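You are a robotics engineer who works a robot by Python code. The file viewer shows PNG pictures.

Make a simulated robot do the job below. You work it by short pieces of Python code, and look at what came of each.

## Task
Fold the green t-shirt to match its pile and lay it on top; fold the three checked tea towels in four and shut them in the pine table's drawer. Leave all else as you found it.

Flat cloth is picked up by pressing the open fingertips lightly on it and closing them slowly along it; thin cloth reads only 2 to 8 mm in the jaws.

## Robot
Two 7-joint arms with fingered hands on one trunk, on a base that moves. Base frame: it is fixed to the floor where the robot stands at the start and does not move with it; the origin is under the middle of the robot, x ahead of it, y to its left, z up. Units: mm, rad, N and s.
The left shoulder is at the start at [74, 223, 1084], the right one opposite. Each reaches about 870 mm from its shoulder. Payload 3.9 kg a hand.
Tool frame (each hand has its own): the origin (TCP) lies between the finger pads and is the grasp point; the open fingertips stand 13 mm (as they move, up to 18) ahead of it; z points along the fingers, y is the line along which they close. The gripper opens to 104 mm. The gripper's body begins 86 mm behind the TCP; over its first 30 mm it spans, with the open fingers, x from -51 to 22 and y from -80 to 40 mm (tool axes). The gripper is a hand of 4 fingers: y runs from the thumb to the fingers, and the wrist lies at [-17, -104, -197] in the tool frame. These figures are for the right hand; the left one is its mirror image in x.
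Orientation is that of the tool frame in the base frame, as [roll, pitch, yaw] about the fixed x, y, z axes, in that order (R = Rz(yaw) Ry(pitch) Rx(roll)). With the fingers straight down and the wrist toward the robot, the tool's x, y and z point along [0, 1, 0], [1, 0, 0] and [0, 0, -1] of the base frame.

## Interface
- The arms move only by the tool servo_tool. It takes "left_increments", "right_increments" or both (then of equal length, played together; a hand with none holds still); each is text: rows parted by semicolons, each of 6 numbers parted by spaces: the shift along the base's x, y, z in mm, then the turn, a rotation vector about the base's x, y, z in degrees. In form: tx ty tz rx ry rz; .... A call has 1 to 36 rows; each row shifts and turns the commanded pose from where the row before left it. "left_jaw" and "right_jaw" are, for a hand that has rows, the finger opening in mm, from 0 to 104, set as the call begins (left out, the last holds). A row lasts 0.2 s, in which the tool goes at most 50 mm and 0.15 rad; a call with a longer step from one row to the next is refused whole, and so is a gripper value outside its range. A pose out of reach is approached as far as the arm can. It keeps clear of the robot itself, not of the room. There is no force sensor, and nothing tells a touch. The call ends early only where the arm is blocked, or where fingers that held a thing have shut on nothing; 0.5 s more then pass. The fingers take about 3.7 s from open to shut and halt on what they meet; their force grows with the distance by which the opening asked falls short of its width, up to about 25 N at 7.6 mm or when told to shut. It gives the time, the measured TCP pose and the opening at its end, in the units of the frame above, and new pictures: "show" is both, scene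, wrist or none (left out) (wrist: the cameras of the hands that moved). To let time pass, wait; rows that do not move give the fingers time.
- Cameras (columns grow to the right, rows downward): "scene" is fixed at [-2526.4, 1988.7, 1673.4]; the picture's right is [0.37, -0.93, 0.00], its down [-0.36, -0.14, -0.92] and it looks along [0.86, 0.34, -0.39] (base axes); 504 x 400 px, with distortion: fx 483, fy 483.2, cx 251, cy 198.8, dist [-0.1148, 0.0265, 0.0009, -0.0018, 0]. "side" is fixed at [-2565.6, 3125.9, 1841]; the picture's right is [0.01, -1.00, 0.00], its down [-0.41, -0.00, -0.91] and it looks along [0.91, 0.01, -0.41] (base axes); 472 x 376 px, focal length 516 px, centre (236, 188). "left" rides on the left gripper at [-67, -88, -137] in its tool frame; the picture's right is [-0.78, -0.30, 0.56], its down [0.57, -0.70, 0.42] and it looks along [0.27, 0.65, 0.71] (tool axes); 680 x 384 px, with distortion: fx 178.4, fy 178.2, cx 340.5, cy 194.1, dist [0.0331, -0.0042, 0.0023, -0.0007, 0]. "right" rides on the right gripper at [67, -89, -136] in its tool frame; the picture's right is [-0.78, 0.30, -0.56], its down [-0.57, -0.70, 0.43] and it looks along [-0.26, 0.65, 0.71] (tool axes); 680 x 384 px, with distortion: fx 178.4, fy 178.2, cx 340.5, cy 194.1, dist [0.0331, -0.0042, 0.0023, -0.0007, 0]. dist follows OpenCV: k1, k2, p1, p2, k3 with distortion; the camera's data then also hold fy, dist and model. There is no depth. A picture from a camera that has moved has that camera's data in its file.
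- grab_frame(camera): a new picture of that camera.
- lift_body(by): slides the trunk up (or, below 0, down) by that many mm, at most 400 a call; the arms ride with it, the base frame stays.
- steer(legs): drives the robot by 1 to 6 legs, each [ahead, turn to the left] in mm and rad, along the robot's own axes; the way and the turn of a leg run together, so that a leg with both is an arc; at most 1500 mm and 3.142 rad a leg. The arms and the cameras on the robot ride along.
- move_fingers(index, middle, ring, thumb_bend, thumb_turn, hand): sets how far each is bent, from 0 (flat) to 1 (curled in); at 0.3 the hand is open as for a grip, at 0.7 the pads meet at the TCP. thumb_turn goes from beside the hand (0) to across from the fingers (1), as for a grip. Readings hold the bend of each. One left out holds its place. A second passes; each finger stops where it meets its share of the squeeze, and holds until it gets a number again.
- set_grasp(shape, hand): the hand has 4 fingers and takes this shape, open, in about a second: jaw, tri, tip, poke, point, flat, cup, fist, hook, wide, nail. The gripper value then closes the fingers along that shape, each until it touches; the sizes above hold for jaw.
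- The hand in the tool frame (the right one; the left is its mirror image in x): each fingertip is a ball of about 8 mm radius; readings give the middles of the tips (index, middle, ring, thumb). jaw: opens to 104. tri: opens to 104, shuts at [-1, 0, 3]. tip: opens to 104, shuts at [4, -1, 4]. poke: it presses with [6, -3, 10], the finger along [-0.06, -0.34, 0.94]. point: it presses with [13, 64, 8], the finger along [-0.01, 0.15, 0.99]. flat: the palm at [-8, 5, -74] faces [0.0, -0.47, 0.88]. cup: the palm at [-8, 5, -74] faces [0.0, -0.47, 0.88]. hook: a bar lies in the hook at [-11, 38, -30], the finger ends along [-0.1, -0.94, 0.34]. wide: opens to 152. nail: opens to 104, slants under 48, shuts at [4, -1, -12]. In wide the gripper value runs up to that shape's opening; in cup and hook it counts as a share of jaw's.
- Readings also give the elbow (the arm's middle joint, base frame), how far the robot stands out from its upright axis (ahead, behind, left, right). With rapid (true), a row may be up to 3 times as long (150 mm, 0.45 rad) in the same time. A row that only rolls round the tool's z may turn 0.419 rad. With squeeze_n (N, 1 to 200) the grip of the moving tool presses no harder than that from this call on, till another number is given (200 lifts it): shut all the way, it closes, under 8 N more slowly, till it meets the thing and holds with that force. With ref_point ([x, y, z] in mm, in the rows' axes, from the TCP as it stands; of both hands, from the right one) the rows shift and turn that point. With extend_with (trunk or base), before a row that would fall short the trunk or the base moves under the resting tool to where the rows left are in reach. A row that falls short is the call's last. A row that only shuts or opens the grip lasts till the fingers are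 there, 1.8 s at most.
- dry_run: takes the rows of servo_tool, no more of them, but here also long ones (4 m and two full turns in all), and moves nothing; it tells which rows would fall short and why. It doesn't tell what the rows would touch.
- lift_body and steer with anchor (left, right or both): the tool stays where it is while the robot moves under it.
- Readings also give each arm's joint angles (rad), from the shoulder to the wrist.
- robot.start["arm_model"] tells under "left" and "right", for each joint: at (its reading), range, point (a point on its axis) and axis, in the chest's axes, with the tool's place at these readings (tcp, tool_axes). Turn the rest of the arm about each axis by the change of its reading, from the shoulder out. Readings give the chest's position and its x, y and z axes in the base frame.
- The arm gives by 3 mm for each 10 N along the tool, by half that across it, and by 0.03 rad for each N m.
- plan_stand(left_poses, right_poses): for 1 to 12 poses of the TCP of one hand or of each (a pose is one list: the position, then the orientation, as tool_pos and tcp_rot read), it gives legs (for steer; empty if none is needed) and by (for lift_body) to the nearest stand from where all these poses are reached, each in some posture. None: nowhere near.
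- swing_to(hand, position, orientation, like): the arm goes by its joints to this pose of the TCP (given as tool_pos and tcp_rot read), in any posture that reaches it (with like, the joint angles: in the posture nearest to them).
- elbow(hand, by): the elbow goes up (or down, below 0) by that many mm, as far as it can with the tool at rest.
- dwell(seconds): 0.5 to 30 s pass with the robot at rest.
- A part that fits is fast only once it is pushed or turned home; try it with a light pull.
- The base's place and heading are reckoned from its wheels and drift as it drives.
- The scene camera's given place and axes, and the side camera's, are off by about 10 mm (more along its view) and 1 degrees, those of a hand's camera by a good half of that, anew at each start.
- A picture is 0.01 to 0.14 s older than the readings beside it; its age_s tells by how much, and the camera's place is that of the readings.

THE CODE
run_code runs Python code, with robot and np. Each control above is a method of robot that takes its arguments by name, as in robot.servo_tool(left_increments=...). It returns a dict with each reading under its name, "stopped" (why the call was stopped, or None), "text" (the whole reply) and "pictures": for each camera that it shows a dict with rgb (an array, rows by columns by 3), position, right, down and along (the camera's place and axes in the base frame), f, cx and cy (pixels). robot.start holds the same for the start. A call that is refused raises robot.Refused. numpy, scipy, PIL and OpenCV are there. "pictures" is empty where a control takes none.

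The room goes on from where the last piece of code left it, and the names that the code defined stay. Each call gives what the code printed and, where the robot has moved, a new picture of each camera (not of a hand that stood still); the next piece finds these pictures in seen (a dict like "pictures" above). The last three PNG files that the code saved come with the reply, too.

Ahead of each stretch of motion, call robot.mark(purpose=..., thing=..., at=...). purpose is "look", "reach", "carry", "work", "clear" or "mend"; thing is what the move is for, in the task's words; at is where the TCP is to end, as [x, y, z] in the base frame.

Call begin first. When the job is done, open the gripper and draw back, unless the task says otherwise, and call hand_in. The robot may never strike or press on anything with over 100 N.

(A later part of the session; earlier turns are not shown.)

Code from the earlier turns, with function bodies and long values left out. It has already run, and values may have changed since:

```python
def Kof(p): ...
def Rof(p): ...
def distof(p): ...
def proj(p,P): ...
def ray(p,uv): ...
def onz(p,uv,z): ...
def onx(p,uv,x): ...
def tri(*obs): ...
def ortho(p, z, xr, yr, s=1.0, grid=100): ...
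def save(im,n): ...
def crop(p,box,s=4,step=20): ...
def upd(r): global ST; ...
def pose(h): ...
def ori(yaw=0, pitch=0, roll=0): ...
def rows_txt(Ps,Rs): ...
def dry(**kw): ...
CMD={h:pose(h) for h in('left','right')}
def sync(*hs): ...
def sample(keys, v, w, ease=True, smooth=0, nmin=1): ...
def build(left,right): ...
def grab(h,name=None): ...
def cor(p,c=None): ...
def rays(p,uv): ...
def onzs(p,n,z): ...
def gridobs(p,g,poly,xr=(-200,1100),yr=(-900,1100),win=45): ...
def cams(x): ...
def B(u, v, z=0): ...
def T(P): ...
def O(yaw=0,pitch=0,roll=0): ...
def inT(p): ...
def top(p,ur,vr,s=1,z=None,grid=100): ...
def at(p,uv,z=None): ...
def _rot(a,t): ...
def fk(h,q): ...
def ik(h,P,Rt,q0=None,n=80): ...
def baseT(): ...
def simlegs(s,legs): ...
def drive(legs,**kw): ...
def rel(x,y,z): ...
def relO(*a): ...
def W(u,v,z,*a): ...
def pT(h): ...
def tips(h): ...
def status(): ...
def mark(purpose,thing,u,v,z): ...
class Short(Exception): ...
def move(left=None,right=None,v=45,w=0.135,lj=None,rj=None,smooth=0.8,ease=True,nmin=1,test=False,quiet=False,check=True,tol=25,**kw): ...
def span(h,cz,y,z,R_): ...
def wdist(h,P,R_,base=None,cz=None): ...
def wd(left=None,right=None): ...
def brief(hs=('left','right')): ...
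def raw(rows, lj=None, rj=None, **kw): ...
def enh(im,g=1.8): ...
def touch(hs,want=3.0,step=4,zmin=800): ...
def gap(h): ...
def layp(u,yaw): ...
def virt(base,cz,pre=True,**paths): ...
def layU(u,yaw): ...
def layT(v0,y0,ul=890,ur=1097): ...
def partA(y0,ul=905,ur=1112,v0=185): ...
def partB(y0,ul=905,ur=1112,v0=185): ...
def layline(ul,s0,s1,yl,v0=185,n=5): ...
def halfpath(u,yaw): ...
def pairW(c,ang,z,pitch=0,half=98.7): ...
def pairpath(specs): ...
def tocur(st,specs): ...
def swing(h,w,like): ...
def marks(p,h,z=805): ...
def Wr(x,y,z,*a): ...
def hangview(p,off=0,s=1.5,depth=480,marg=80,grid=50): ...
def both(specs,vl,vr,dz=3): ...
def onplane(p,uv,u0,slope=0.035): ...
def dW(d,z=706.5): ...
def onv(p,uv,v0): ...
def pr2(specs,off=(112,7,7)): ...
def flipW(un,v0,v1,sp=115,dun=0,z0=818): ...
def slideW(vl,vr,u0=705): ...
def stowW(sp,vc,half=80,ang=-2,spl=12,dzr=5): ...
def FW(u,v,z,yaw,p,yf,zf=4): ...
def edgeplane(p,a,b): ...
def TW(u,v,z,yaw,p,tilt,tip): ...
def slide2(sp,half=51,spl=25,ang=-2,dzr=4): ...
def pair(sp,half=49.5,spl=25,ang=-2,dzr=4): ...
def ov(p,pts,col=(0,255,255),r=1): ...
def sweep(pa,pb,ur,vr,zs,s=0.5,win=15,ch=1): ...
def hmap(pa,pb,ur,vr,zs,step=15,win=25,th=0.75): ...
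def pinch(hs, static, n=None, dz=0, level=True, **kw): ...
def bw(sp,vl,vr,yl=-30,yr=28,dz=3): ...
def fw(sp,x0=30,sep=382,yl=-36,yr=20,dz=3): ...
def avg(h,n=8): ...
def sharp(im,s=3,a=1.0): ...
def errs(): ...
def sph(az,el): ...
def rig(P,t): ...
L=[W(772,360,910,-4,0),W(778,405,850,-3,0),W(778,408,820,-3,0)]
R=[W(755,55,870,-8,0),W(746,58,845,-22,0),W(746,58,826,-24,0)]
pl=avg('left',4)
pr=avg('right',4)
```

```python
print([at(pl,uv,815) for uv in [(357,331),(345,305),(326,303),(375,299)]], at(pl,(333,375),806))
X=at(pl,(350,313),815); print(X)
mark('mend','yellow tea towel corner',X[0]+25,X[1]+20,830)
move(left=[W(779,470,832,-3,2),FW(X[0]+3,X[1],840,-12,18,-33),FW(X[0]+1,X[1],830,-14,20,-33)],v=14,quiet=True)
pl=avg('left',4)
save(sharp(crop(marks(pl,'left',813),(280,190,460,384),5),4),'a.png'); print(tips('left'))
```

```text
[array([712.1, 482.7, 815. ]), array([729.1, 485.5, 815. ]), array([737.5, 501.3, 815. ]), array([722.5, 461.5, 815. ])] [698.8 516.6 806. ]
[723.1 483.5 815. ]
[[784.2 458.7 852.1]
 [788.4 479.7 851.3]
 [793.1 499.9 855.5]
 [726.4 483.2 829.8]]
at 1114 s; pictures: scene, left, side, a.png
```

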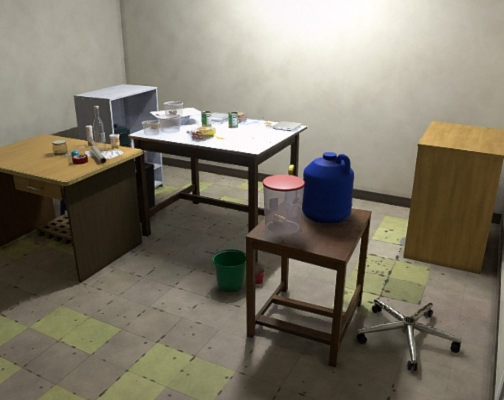

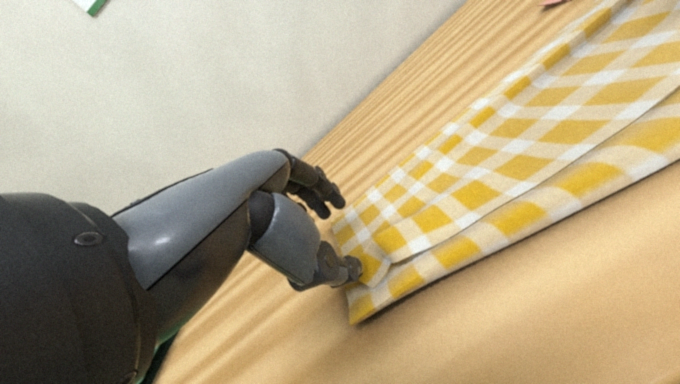

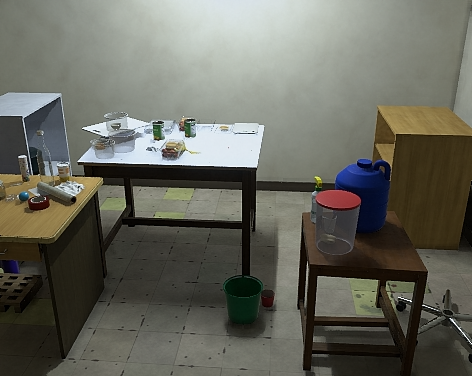

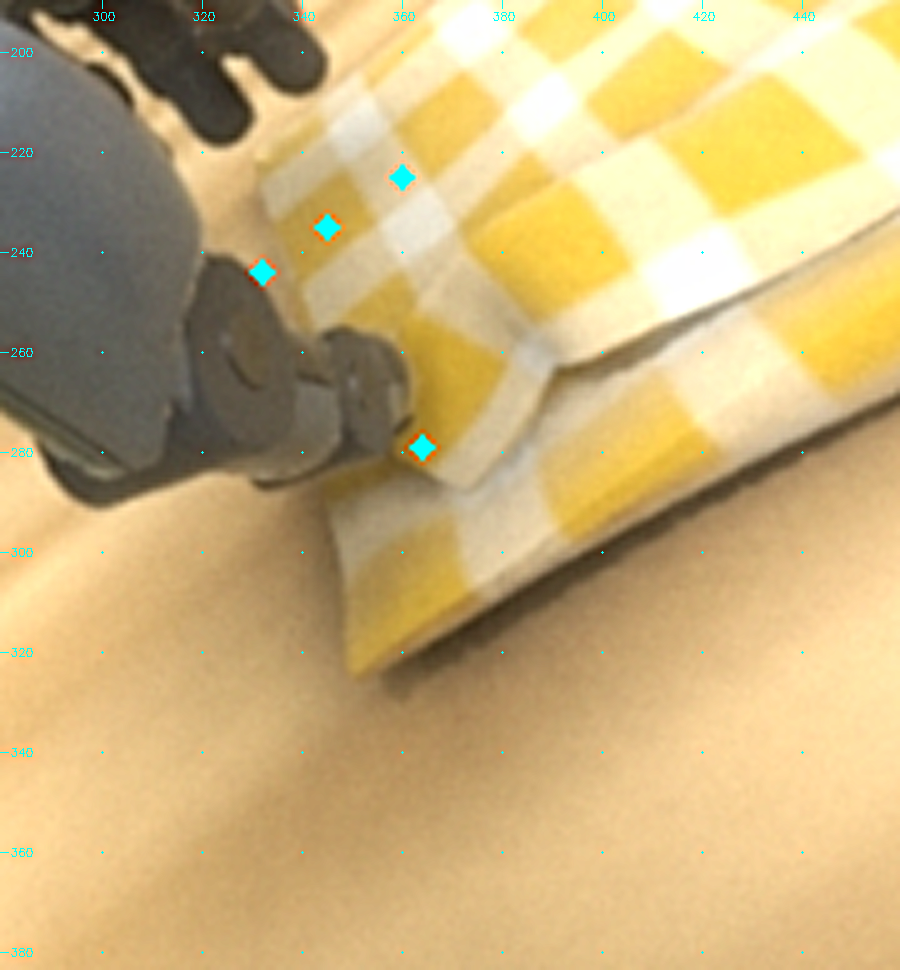

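```python
raw({'left':[(-4,-5,-6),(0,0,-8)]})
touch(['left'],want=2.0)
raw({'left':[(-1,4,0),(-2,7,0),(-2,8,0),(-1,6,0)]})
print(errs(),tips('left')[3])
mark('clear','yellow tea towel',770,420,930)
move(left=[FW(714,503,835,-14,20,-33),W(760,470,890,-10,10),W(775,400,950,-8,0)],right=[W(746,58,845,-24,0),W(750,60,890,-10,0),W(755,70,925,10,0)],v=25,quiet=True)
pl=avg('left',5); pr=avg('right',5)
save(sharp(top(pl,(600,930),(-60,560),2.1,z=810,grid=50),4),'a.png')
save(sharp(top(pr,(600,930),(-60,560),2.1,z=810,grid=50),4),'b.png')
```

```text
L cmd z 827.0 err [ 1.7 -0.3  2.5] rot [ 0.3 -0.  -0. ] w 50.2 tips [[-10.0, 32.8, 3.7], [11.4, 31.6, 4.2], [32.1, 32.7, 0.2], [-0.2, -32.8, 2.7]] [0.5, 0.51, 0.51, 0.51, 1.0]
{'left': array([ 3.2, -2.1,  1.4]), 'right': array([ 0.8, -0.3,  0.6])} [717.3 500.2 814.8]
at 1119 s; pictures: scene, right, left, side, a.png, b.png
```

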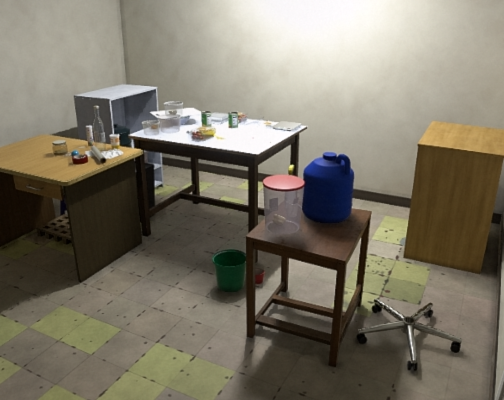

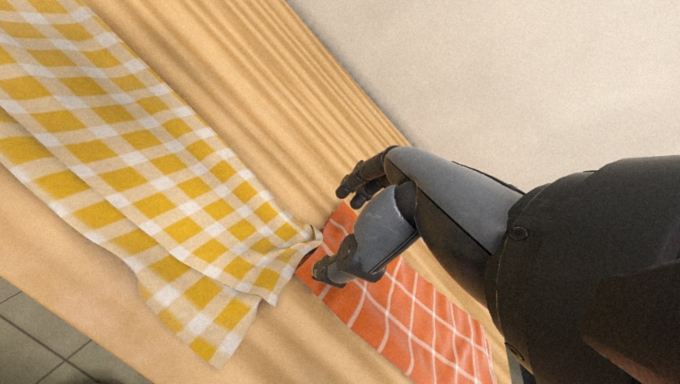

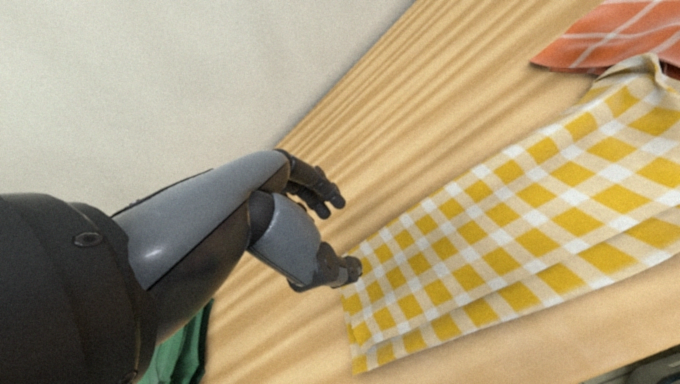

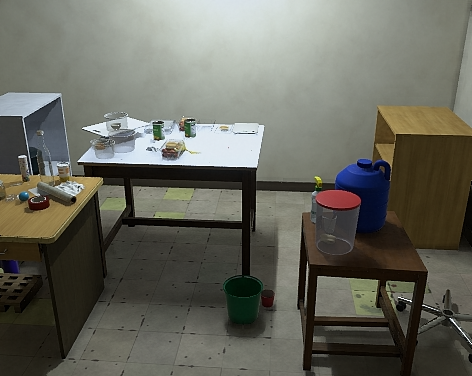

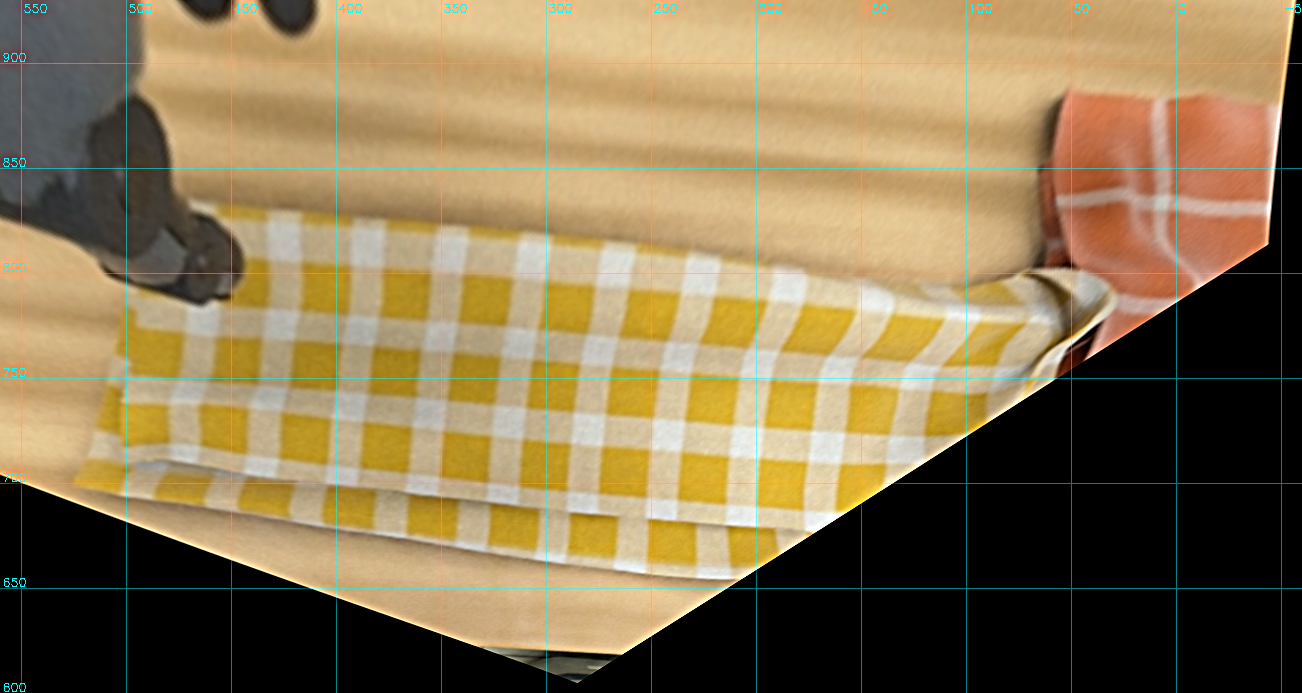

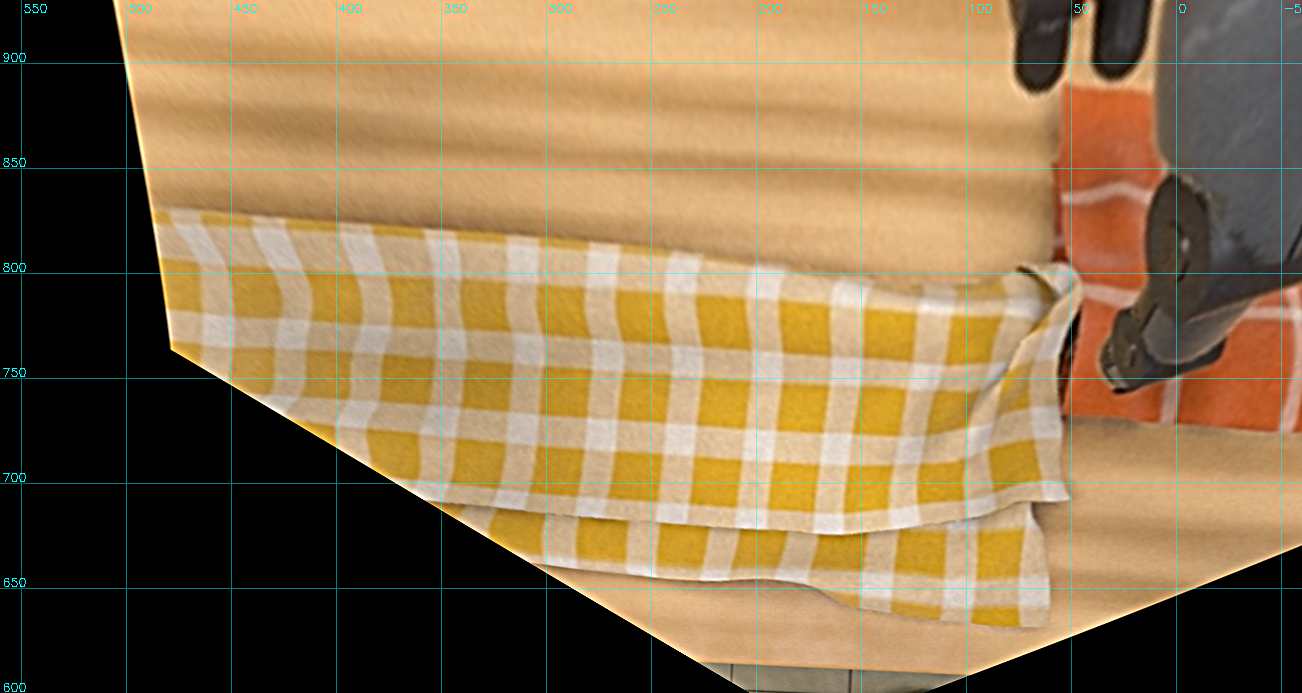

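```python
pr0=pr; pl0=pl
R=[W(725,55,900,12,18),FW(672,40,850,15,38,-25)]
L=[W(745,330,925,-10,15),FW(655,215,862,-15,38,-25)]
if move(left=L,right=R,test=True):
    mark('mend','yellow tea towel top layer',690,45,870)
    move(left=L,right=R,lj=34,rj=34,v=28,quiet=True)
    pl=avg('left',6); pr=avg('right',6)
    save(sharp(crop(pr,(170,110,420,330),4),4),'a.png')
    save(sharp(crop(pl,(280,90,560,330),4),4),'b.png'); save(sharp(crop(pr0,(170,200,350,384),5),4),'c.png'); status()
```

```text
8 rows: every row is in reach
L T [674.2 210.6 880.1] err [ 2.5  0.  -0.4] rerr 0.2 w 35.7 elb [177. 428. 908.] q [-0.41, 0.59, -0.37, 2.37, -0.33, -0.55, 0.73]
   tips [[-8.7, 24.6, 4.1], [11.4, 25.6, 4.1], [32.2, 25.1, -0.1], [-0.4, -25.6, 2.5]]
R T [689.6  44.1 867.5] err [ 0.9 -0.4 -1. ] rerr 0.2 w 33.1 elb [ 329. -322.  912.] q [0.34, 0.63, -1.09, 2.06, -0.64, -0.94, 1.32]
   tips [[9.0, 23.9, 4.0], [-11.7, 25.6, 4.6], [-31.5, 25.3, -0.3], [-0.4, -26.0, 3.5]]
t 1122.2 baseT [173.7  56.1] -4.4 chest z 1140.1
at 1122 s; pictures: scene, right, left, side, a.png, b.png, c.png
```

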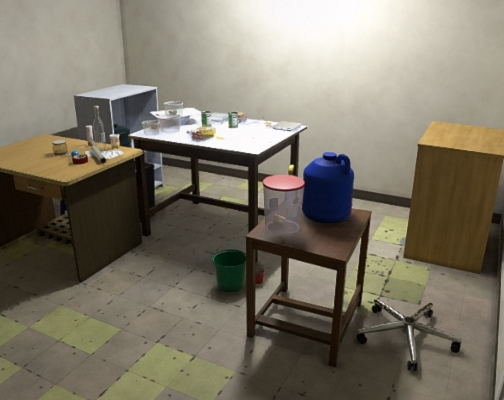

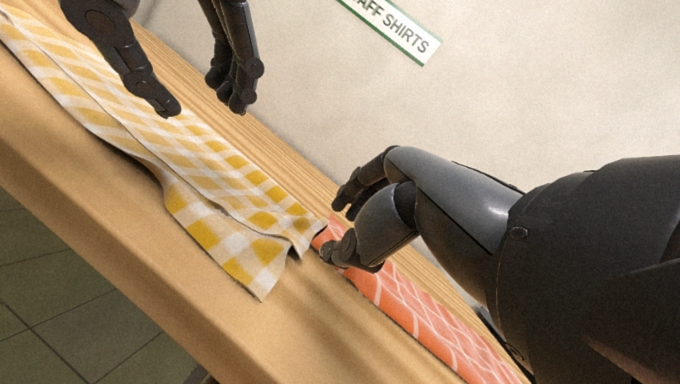

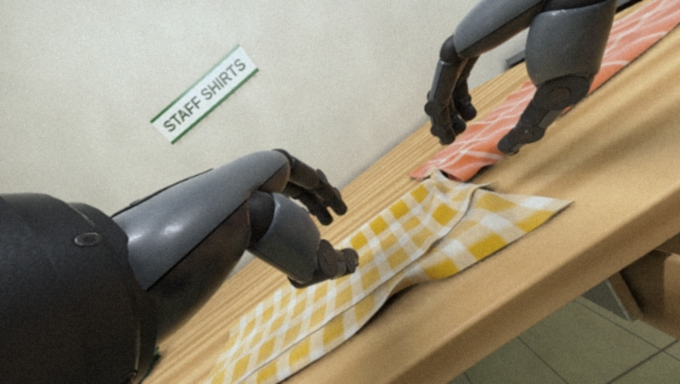

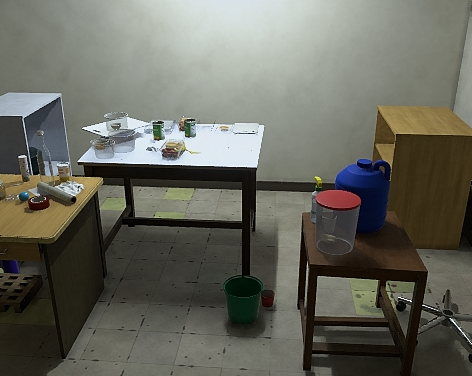

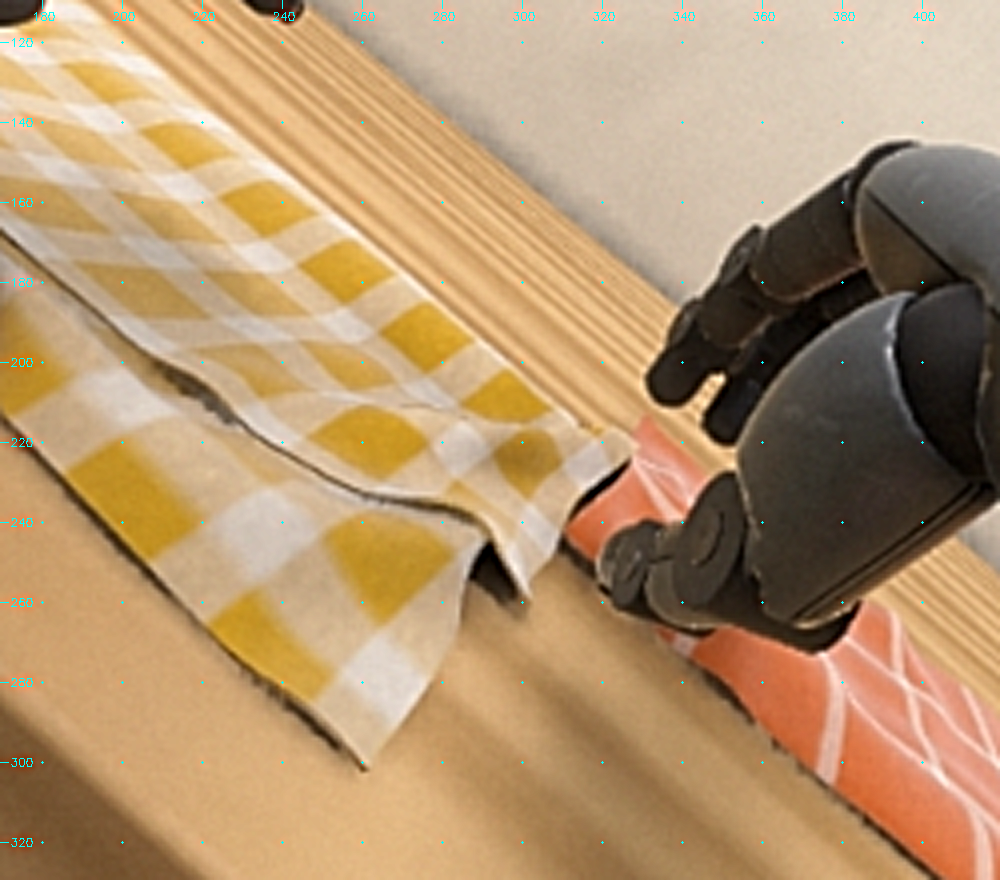

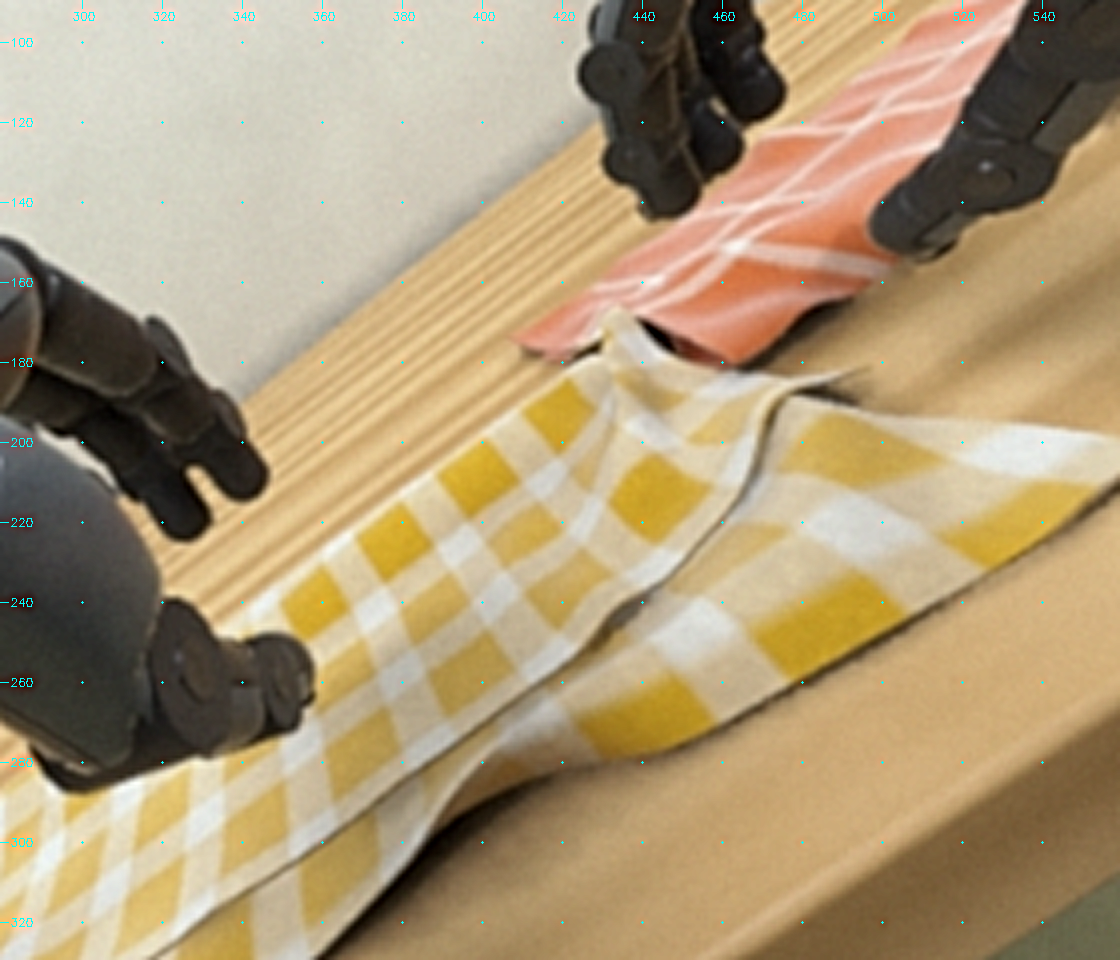

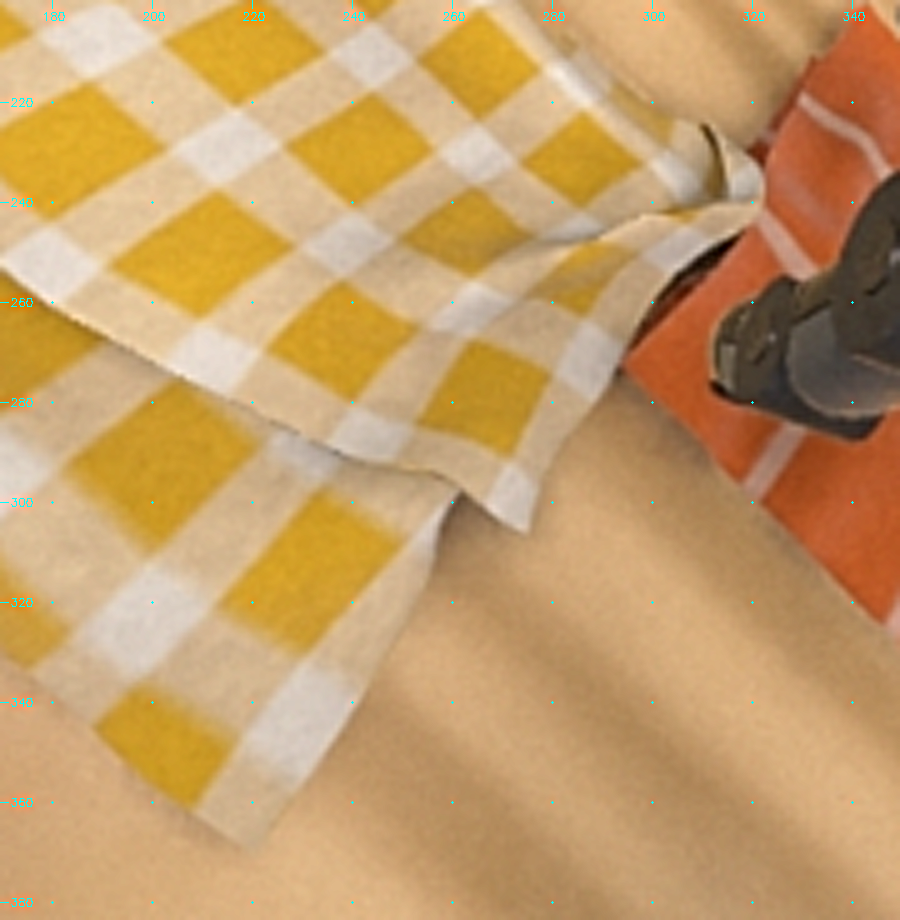

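```python
for n,a,b,c in [('RT',(497,181),(302,260),(275,306)),('hem22',(476,188),(290,240),(258,295)),('RL',(574,202),(262,301),(220,369)),('sh',(447,174),(314,233),(297,263))]:
    print(n,tri((inT(pl),a),(inT(pr),b),(inT(pr0),c)))
print(tips('right'))
```

```text
RT (array([691.1,  51.3, 812.9]), array([2.3, 1.5, 1. ]))
hem22 (array([688.6,  74.8, 822.8]), array([2.2, 1.5, 2. ]))
RL (array([631.3,  60.2, 807.2]), array([2.7, 2.3, 0.9]))
sh (array([739.8,  60.1, 825.2]), array([2.5, 2.5, 1.4]))
[[707.8  58.4 879. ]
 [714.8  38.8 879.7]
 [716.9  18.9 883.4]
 [672.   38.8 848.7]]
at 1122 s; pictures: none, as the robot has not moved
```

```python
mark('reach','yellow tea towel top layer',720,86,835)
move(right=[FW(662,70,835,8,42,-25),FW(662,86,819,4,44,-25),FW(672,86,817,4,44,-25),FW(684,86,817,4,44,-25)],v=9,quiet=True)
print(tips('right')[3],errs())
pl=avg('left',4); pr=avg('right',4)
save(sharp(crop(pr,(250,180,400,320),6),5),'a.png')
save(sharp(crop(pl,(400,110,580,280),5),5),'b.png')
```

```text
[683.9  84.7 816.3] {'left': array([ 2.4,  0.1, -0.4]), 'right': array([ 1. , -0.8, -0.4])}
at 1125 s; pictures: scene, right, side, a.png, b.png
```

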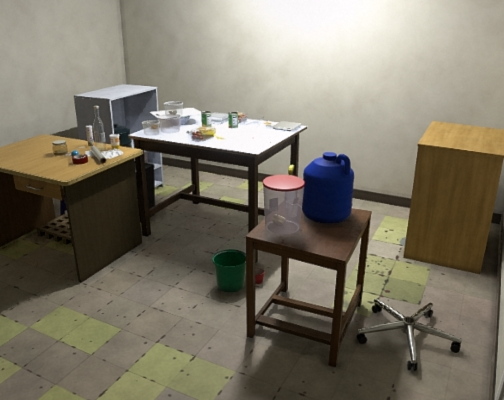

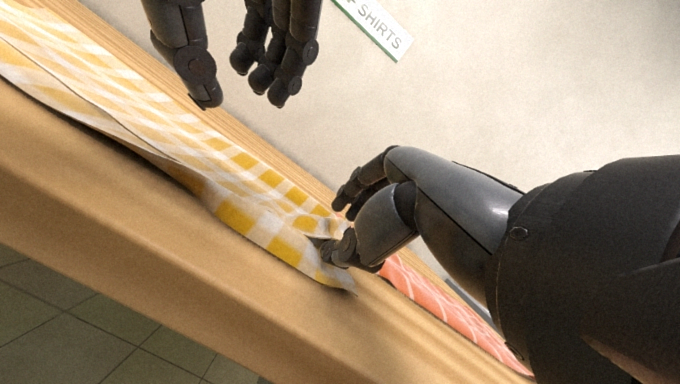

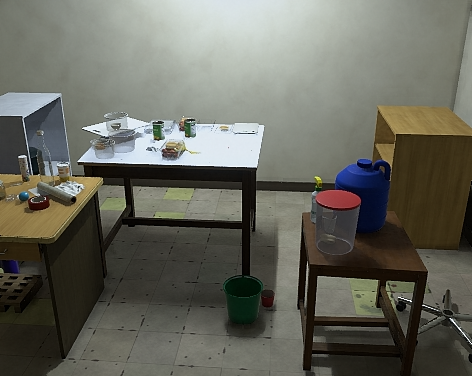

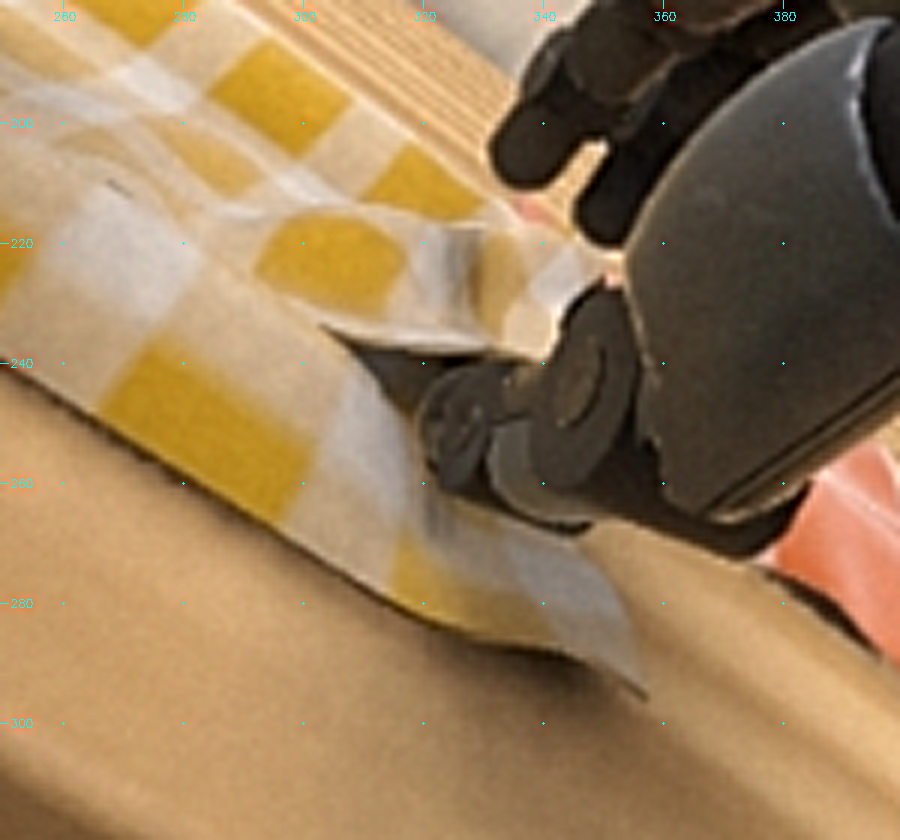

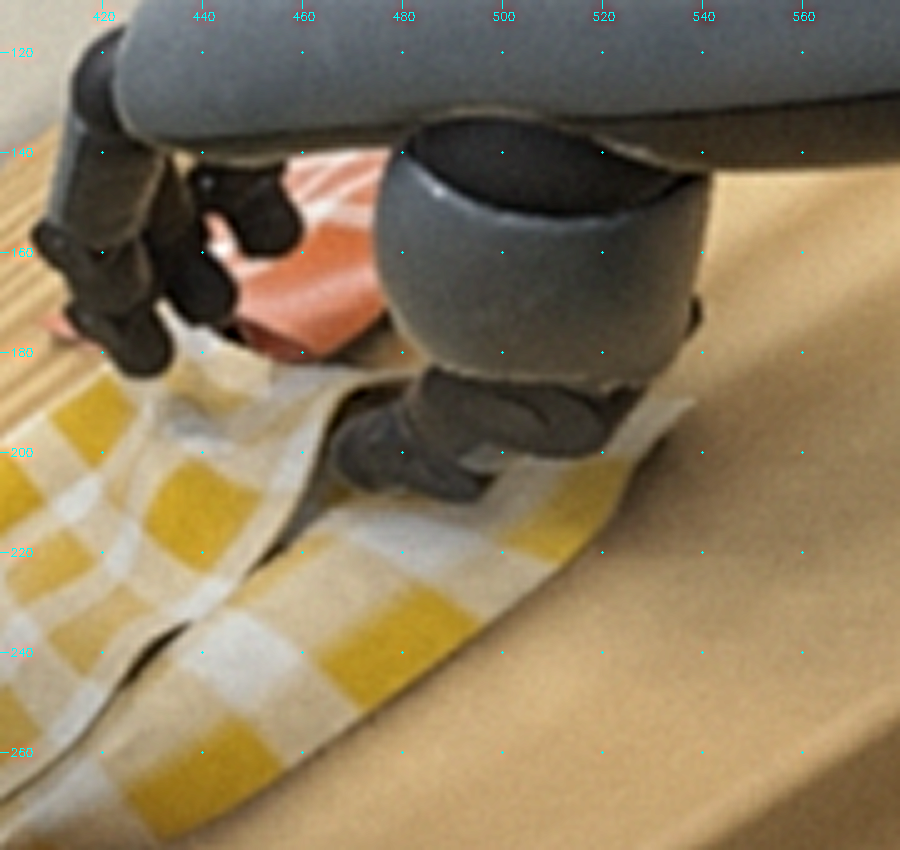

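```python
raw({'right':[(4,0,1),(6,0,1.5),(6,0,1.5),(4,0,1)]})
print(tips('right')[3],errs())
pl=avg('left',4); pr=avg('right',4)
save(sharp(crop(pr,(250,180,400,320),6),5),'a.png')
save(sharp(crop(pl,(400,110,580,280),5),5),'b.png')
```

```text
[703.8  84.7 821.1] {'left': array([ 2.5,  0. , -0.4]), 'right': array([ 0.9, -0.8, -0.6])}
at 1126 s; pictures: scene, right, side, a.png, b.png
```

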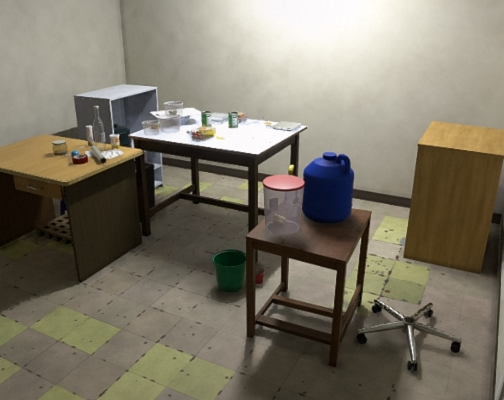

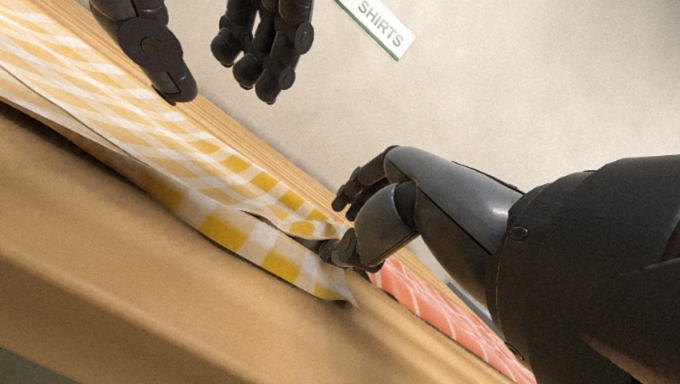

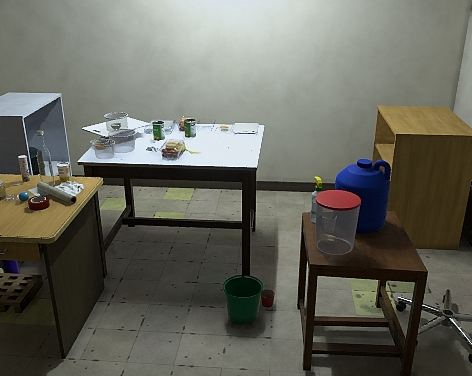

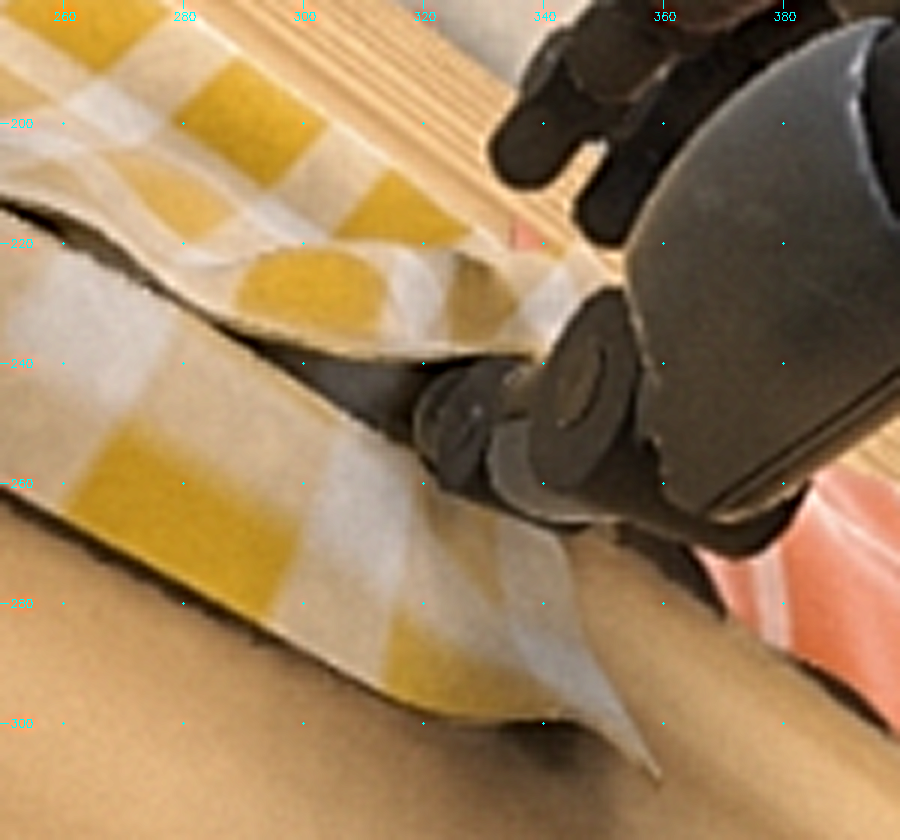

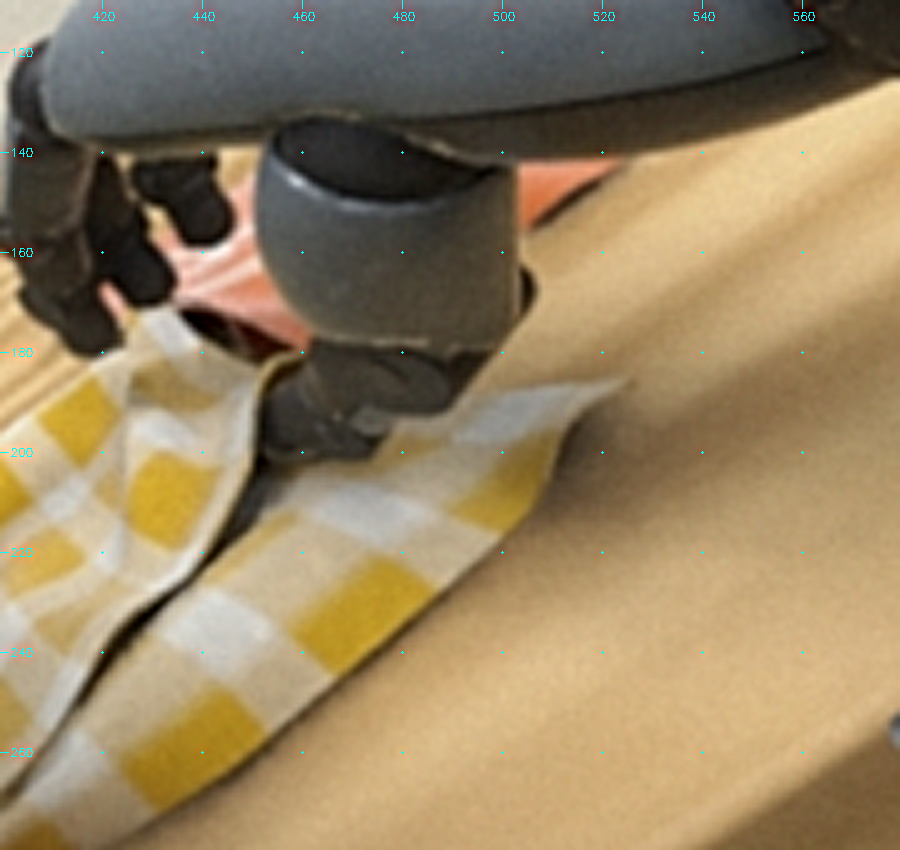

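```python
status()
mark('reach','yellow tea towel top layer',722,85,828)
move(right=[FW(705,85,823,4,30,-25),FW(705,85,824,4,12,-25)],v=8,quiet=True)
print(tips('right'))
pl=avg('left',3); pr=avg('right',3)
save(sharp(crop(pr,(250,180,400,320),6),5),'a.png')
save(sharp(crop(pl,(400,110,580,280),5),5),'b.png')
```

```text
L T [674.2 210.6 880.1] err [ 2.5  0.  -0.4] rerr 0.2 w 35.7 elb [177. 429. 907.] q [-0.41, 0.59, -0.37, 2.37, -0.33, -0.55, 0.73]
   tips [[-8.7, 24.6, 4.1], [11.4, 25.6, 4.1], [32.2, 25.1, -0.1], [-0.4, -25.6, 2.5]]
R T [720.1  86.3 841.6] err [ 0.9 -0.8 -0.6] rerr 0.3 w 32.8 elb [ 345. -245.  882.] q [0.37, 0.34, -1.13, 1.73, -0.93, -1.07, 1.5]
   tips [[9.0, 23.9, 4.0], [-11.7, 25.6, 4.6], [-31.5, 25.3, -0.3], [-0.4, -26.0, 3.5]]
t 1126.3 baseT [173.7  56.1] -4.4 chest z 1139.4
[[752.3  97.4 834. ]
 [755.5  76.9 833.8]
 [755.6  57.  838.4]
 [704.1  84.7 824.2]]
at 1128 s; pictures: scene, right, side, a.png, b.png
```

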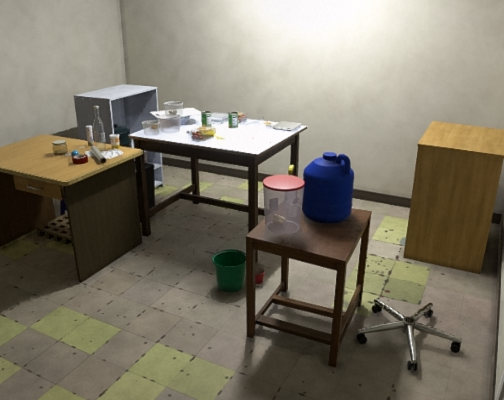

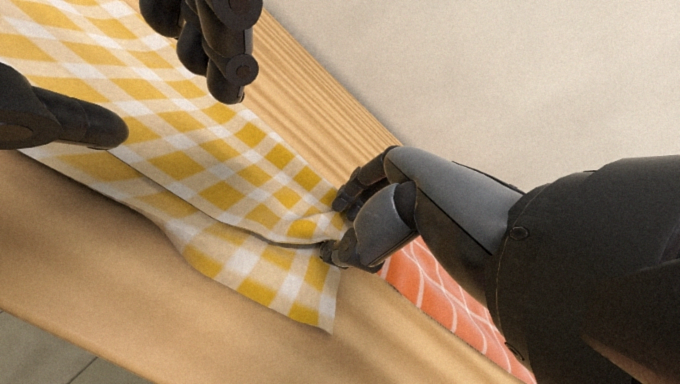

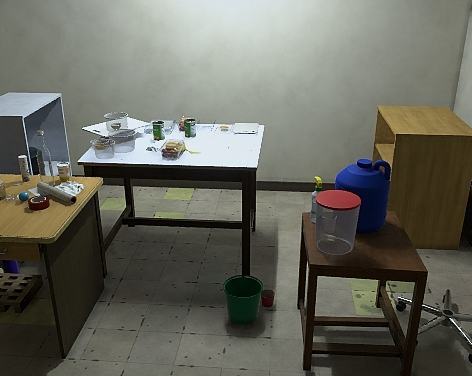

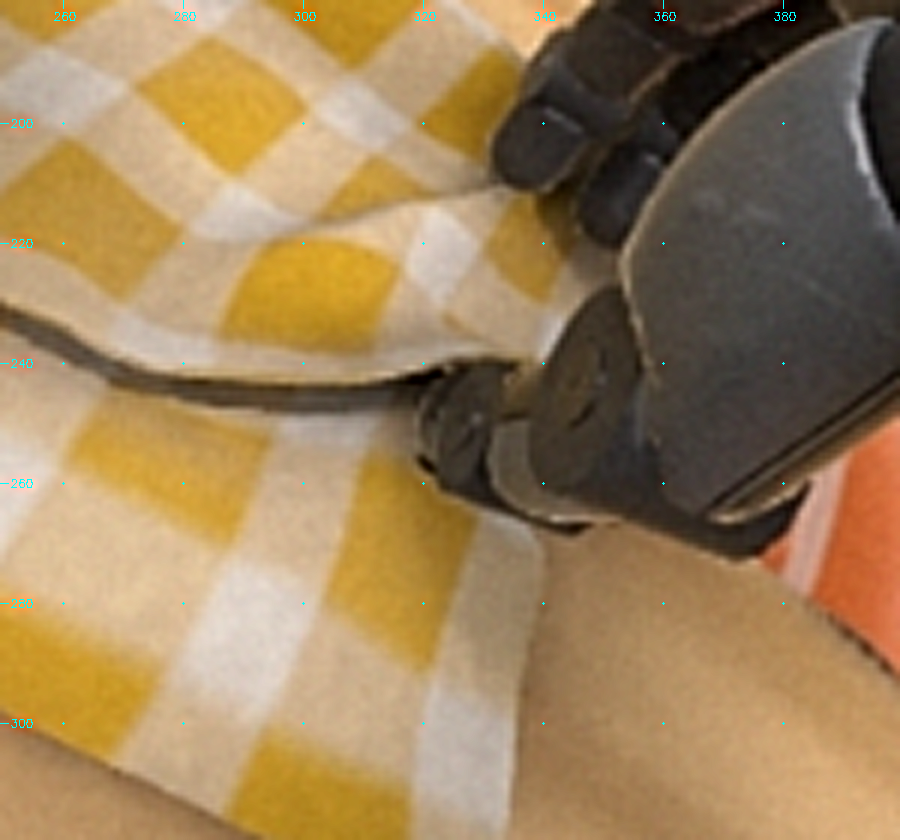

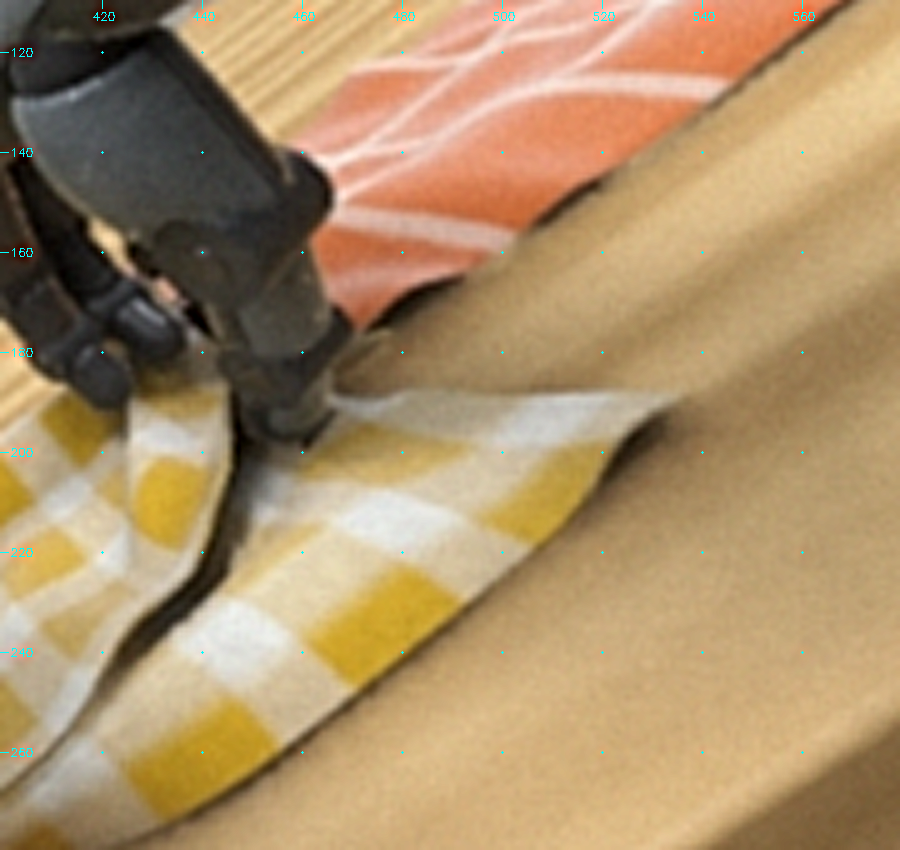

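```python
move(right=[FW(706,86,824,4,5,-25)],v=6,quiet=True)
pinch(['right'],'thumb')
mark('work','yellow tea towel top layer',715,86,870)
P=T(CMD['right'][0]); print(P)
move(right=[W(P[0],P[1],P[2]+18,4,10),W(P[0]+2,P[1],P[2]+42,4,20)],v=12,quiet=True)
print(gap('right'),pT('right'))
pl=avg('left',3); pr=avg('right',3)
save(sharp(crop(pr,(100,90,400,360),3.5),4),'a.png')
save(sharp(crop(pl,(300,80,580,330),4),4),'b.png')
```

```text
R cmd z 828.7 err [ 0.9 -0.7  0. ] rot [ 0.1 -0.   0.1] w 0.0 tips [[7.1, 1.7, 4.2], [-11.3, 3.7, 4.3], [-29.1, -0.6, -0.1], [-2.2, -7.2, 4.3]] [0.7, 0.71, 0.72, 0.7, 1.0]
gap {'right': (8.9, 10.9)}
[713.8  86.5 828.7]
(8.2, 11.5) [716.2  85.6 870.5]
at 1133 s; pictures: scene, right, side, a.png, b.png
```

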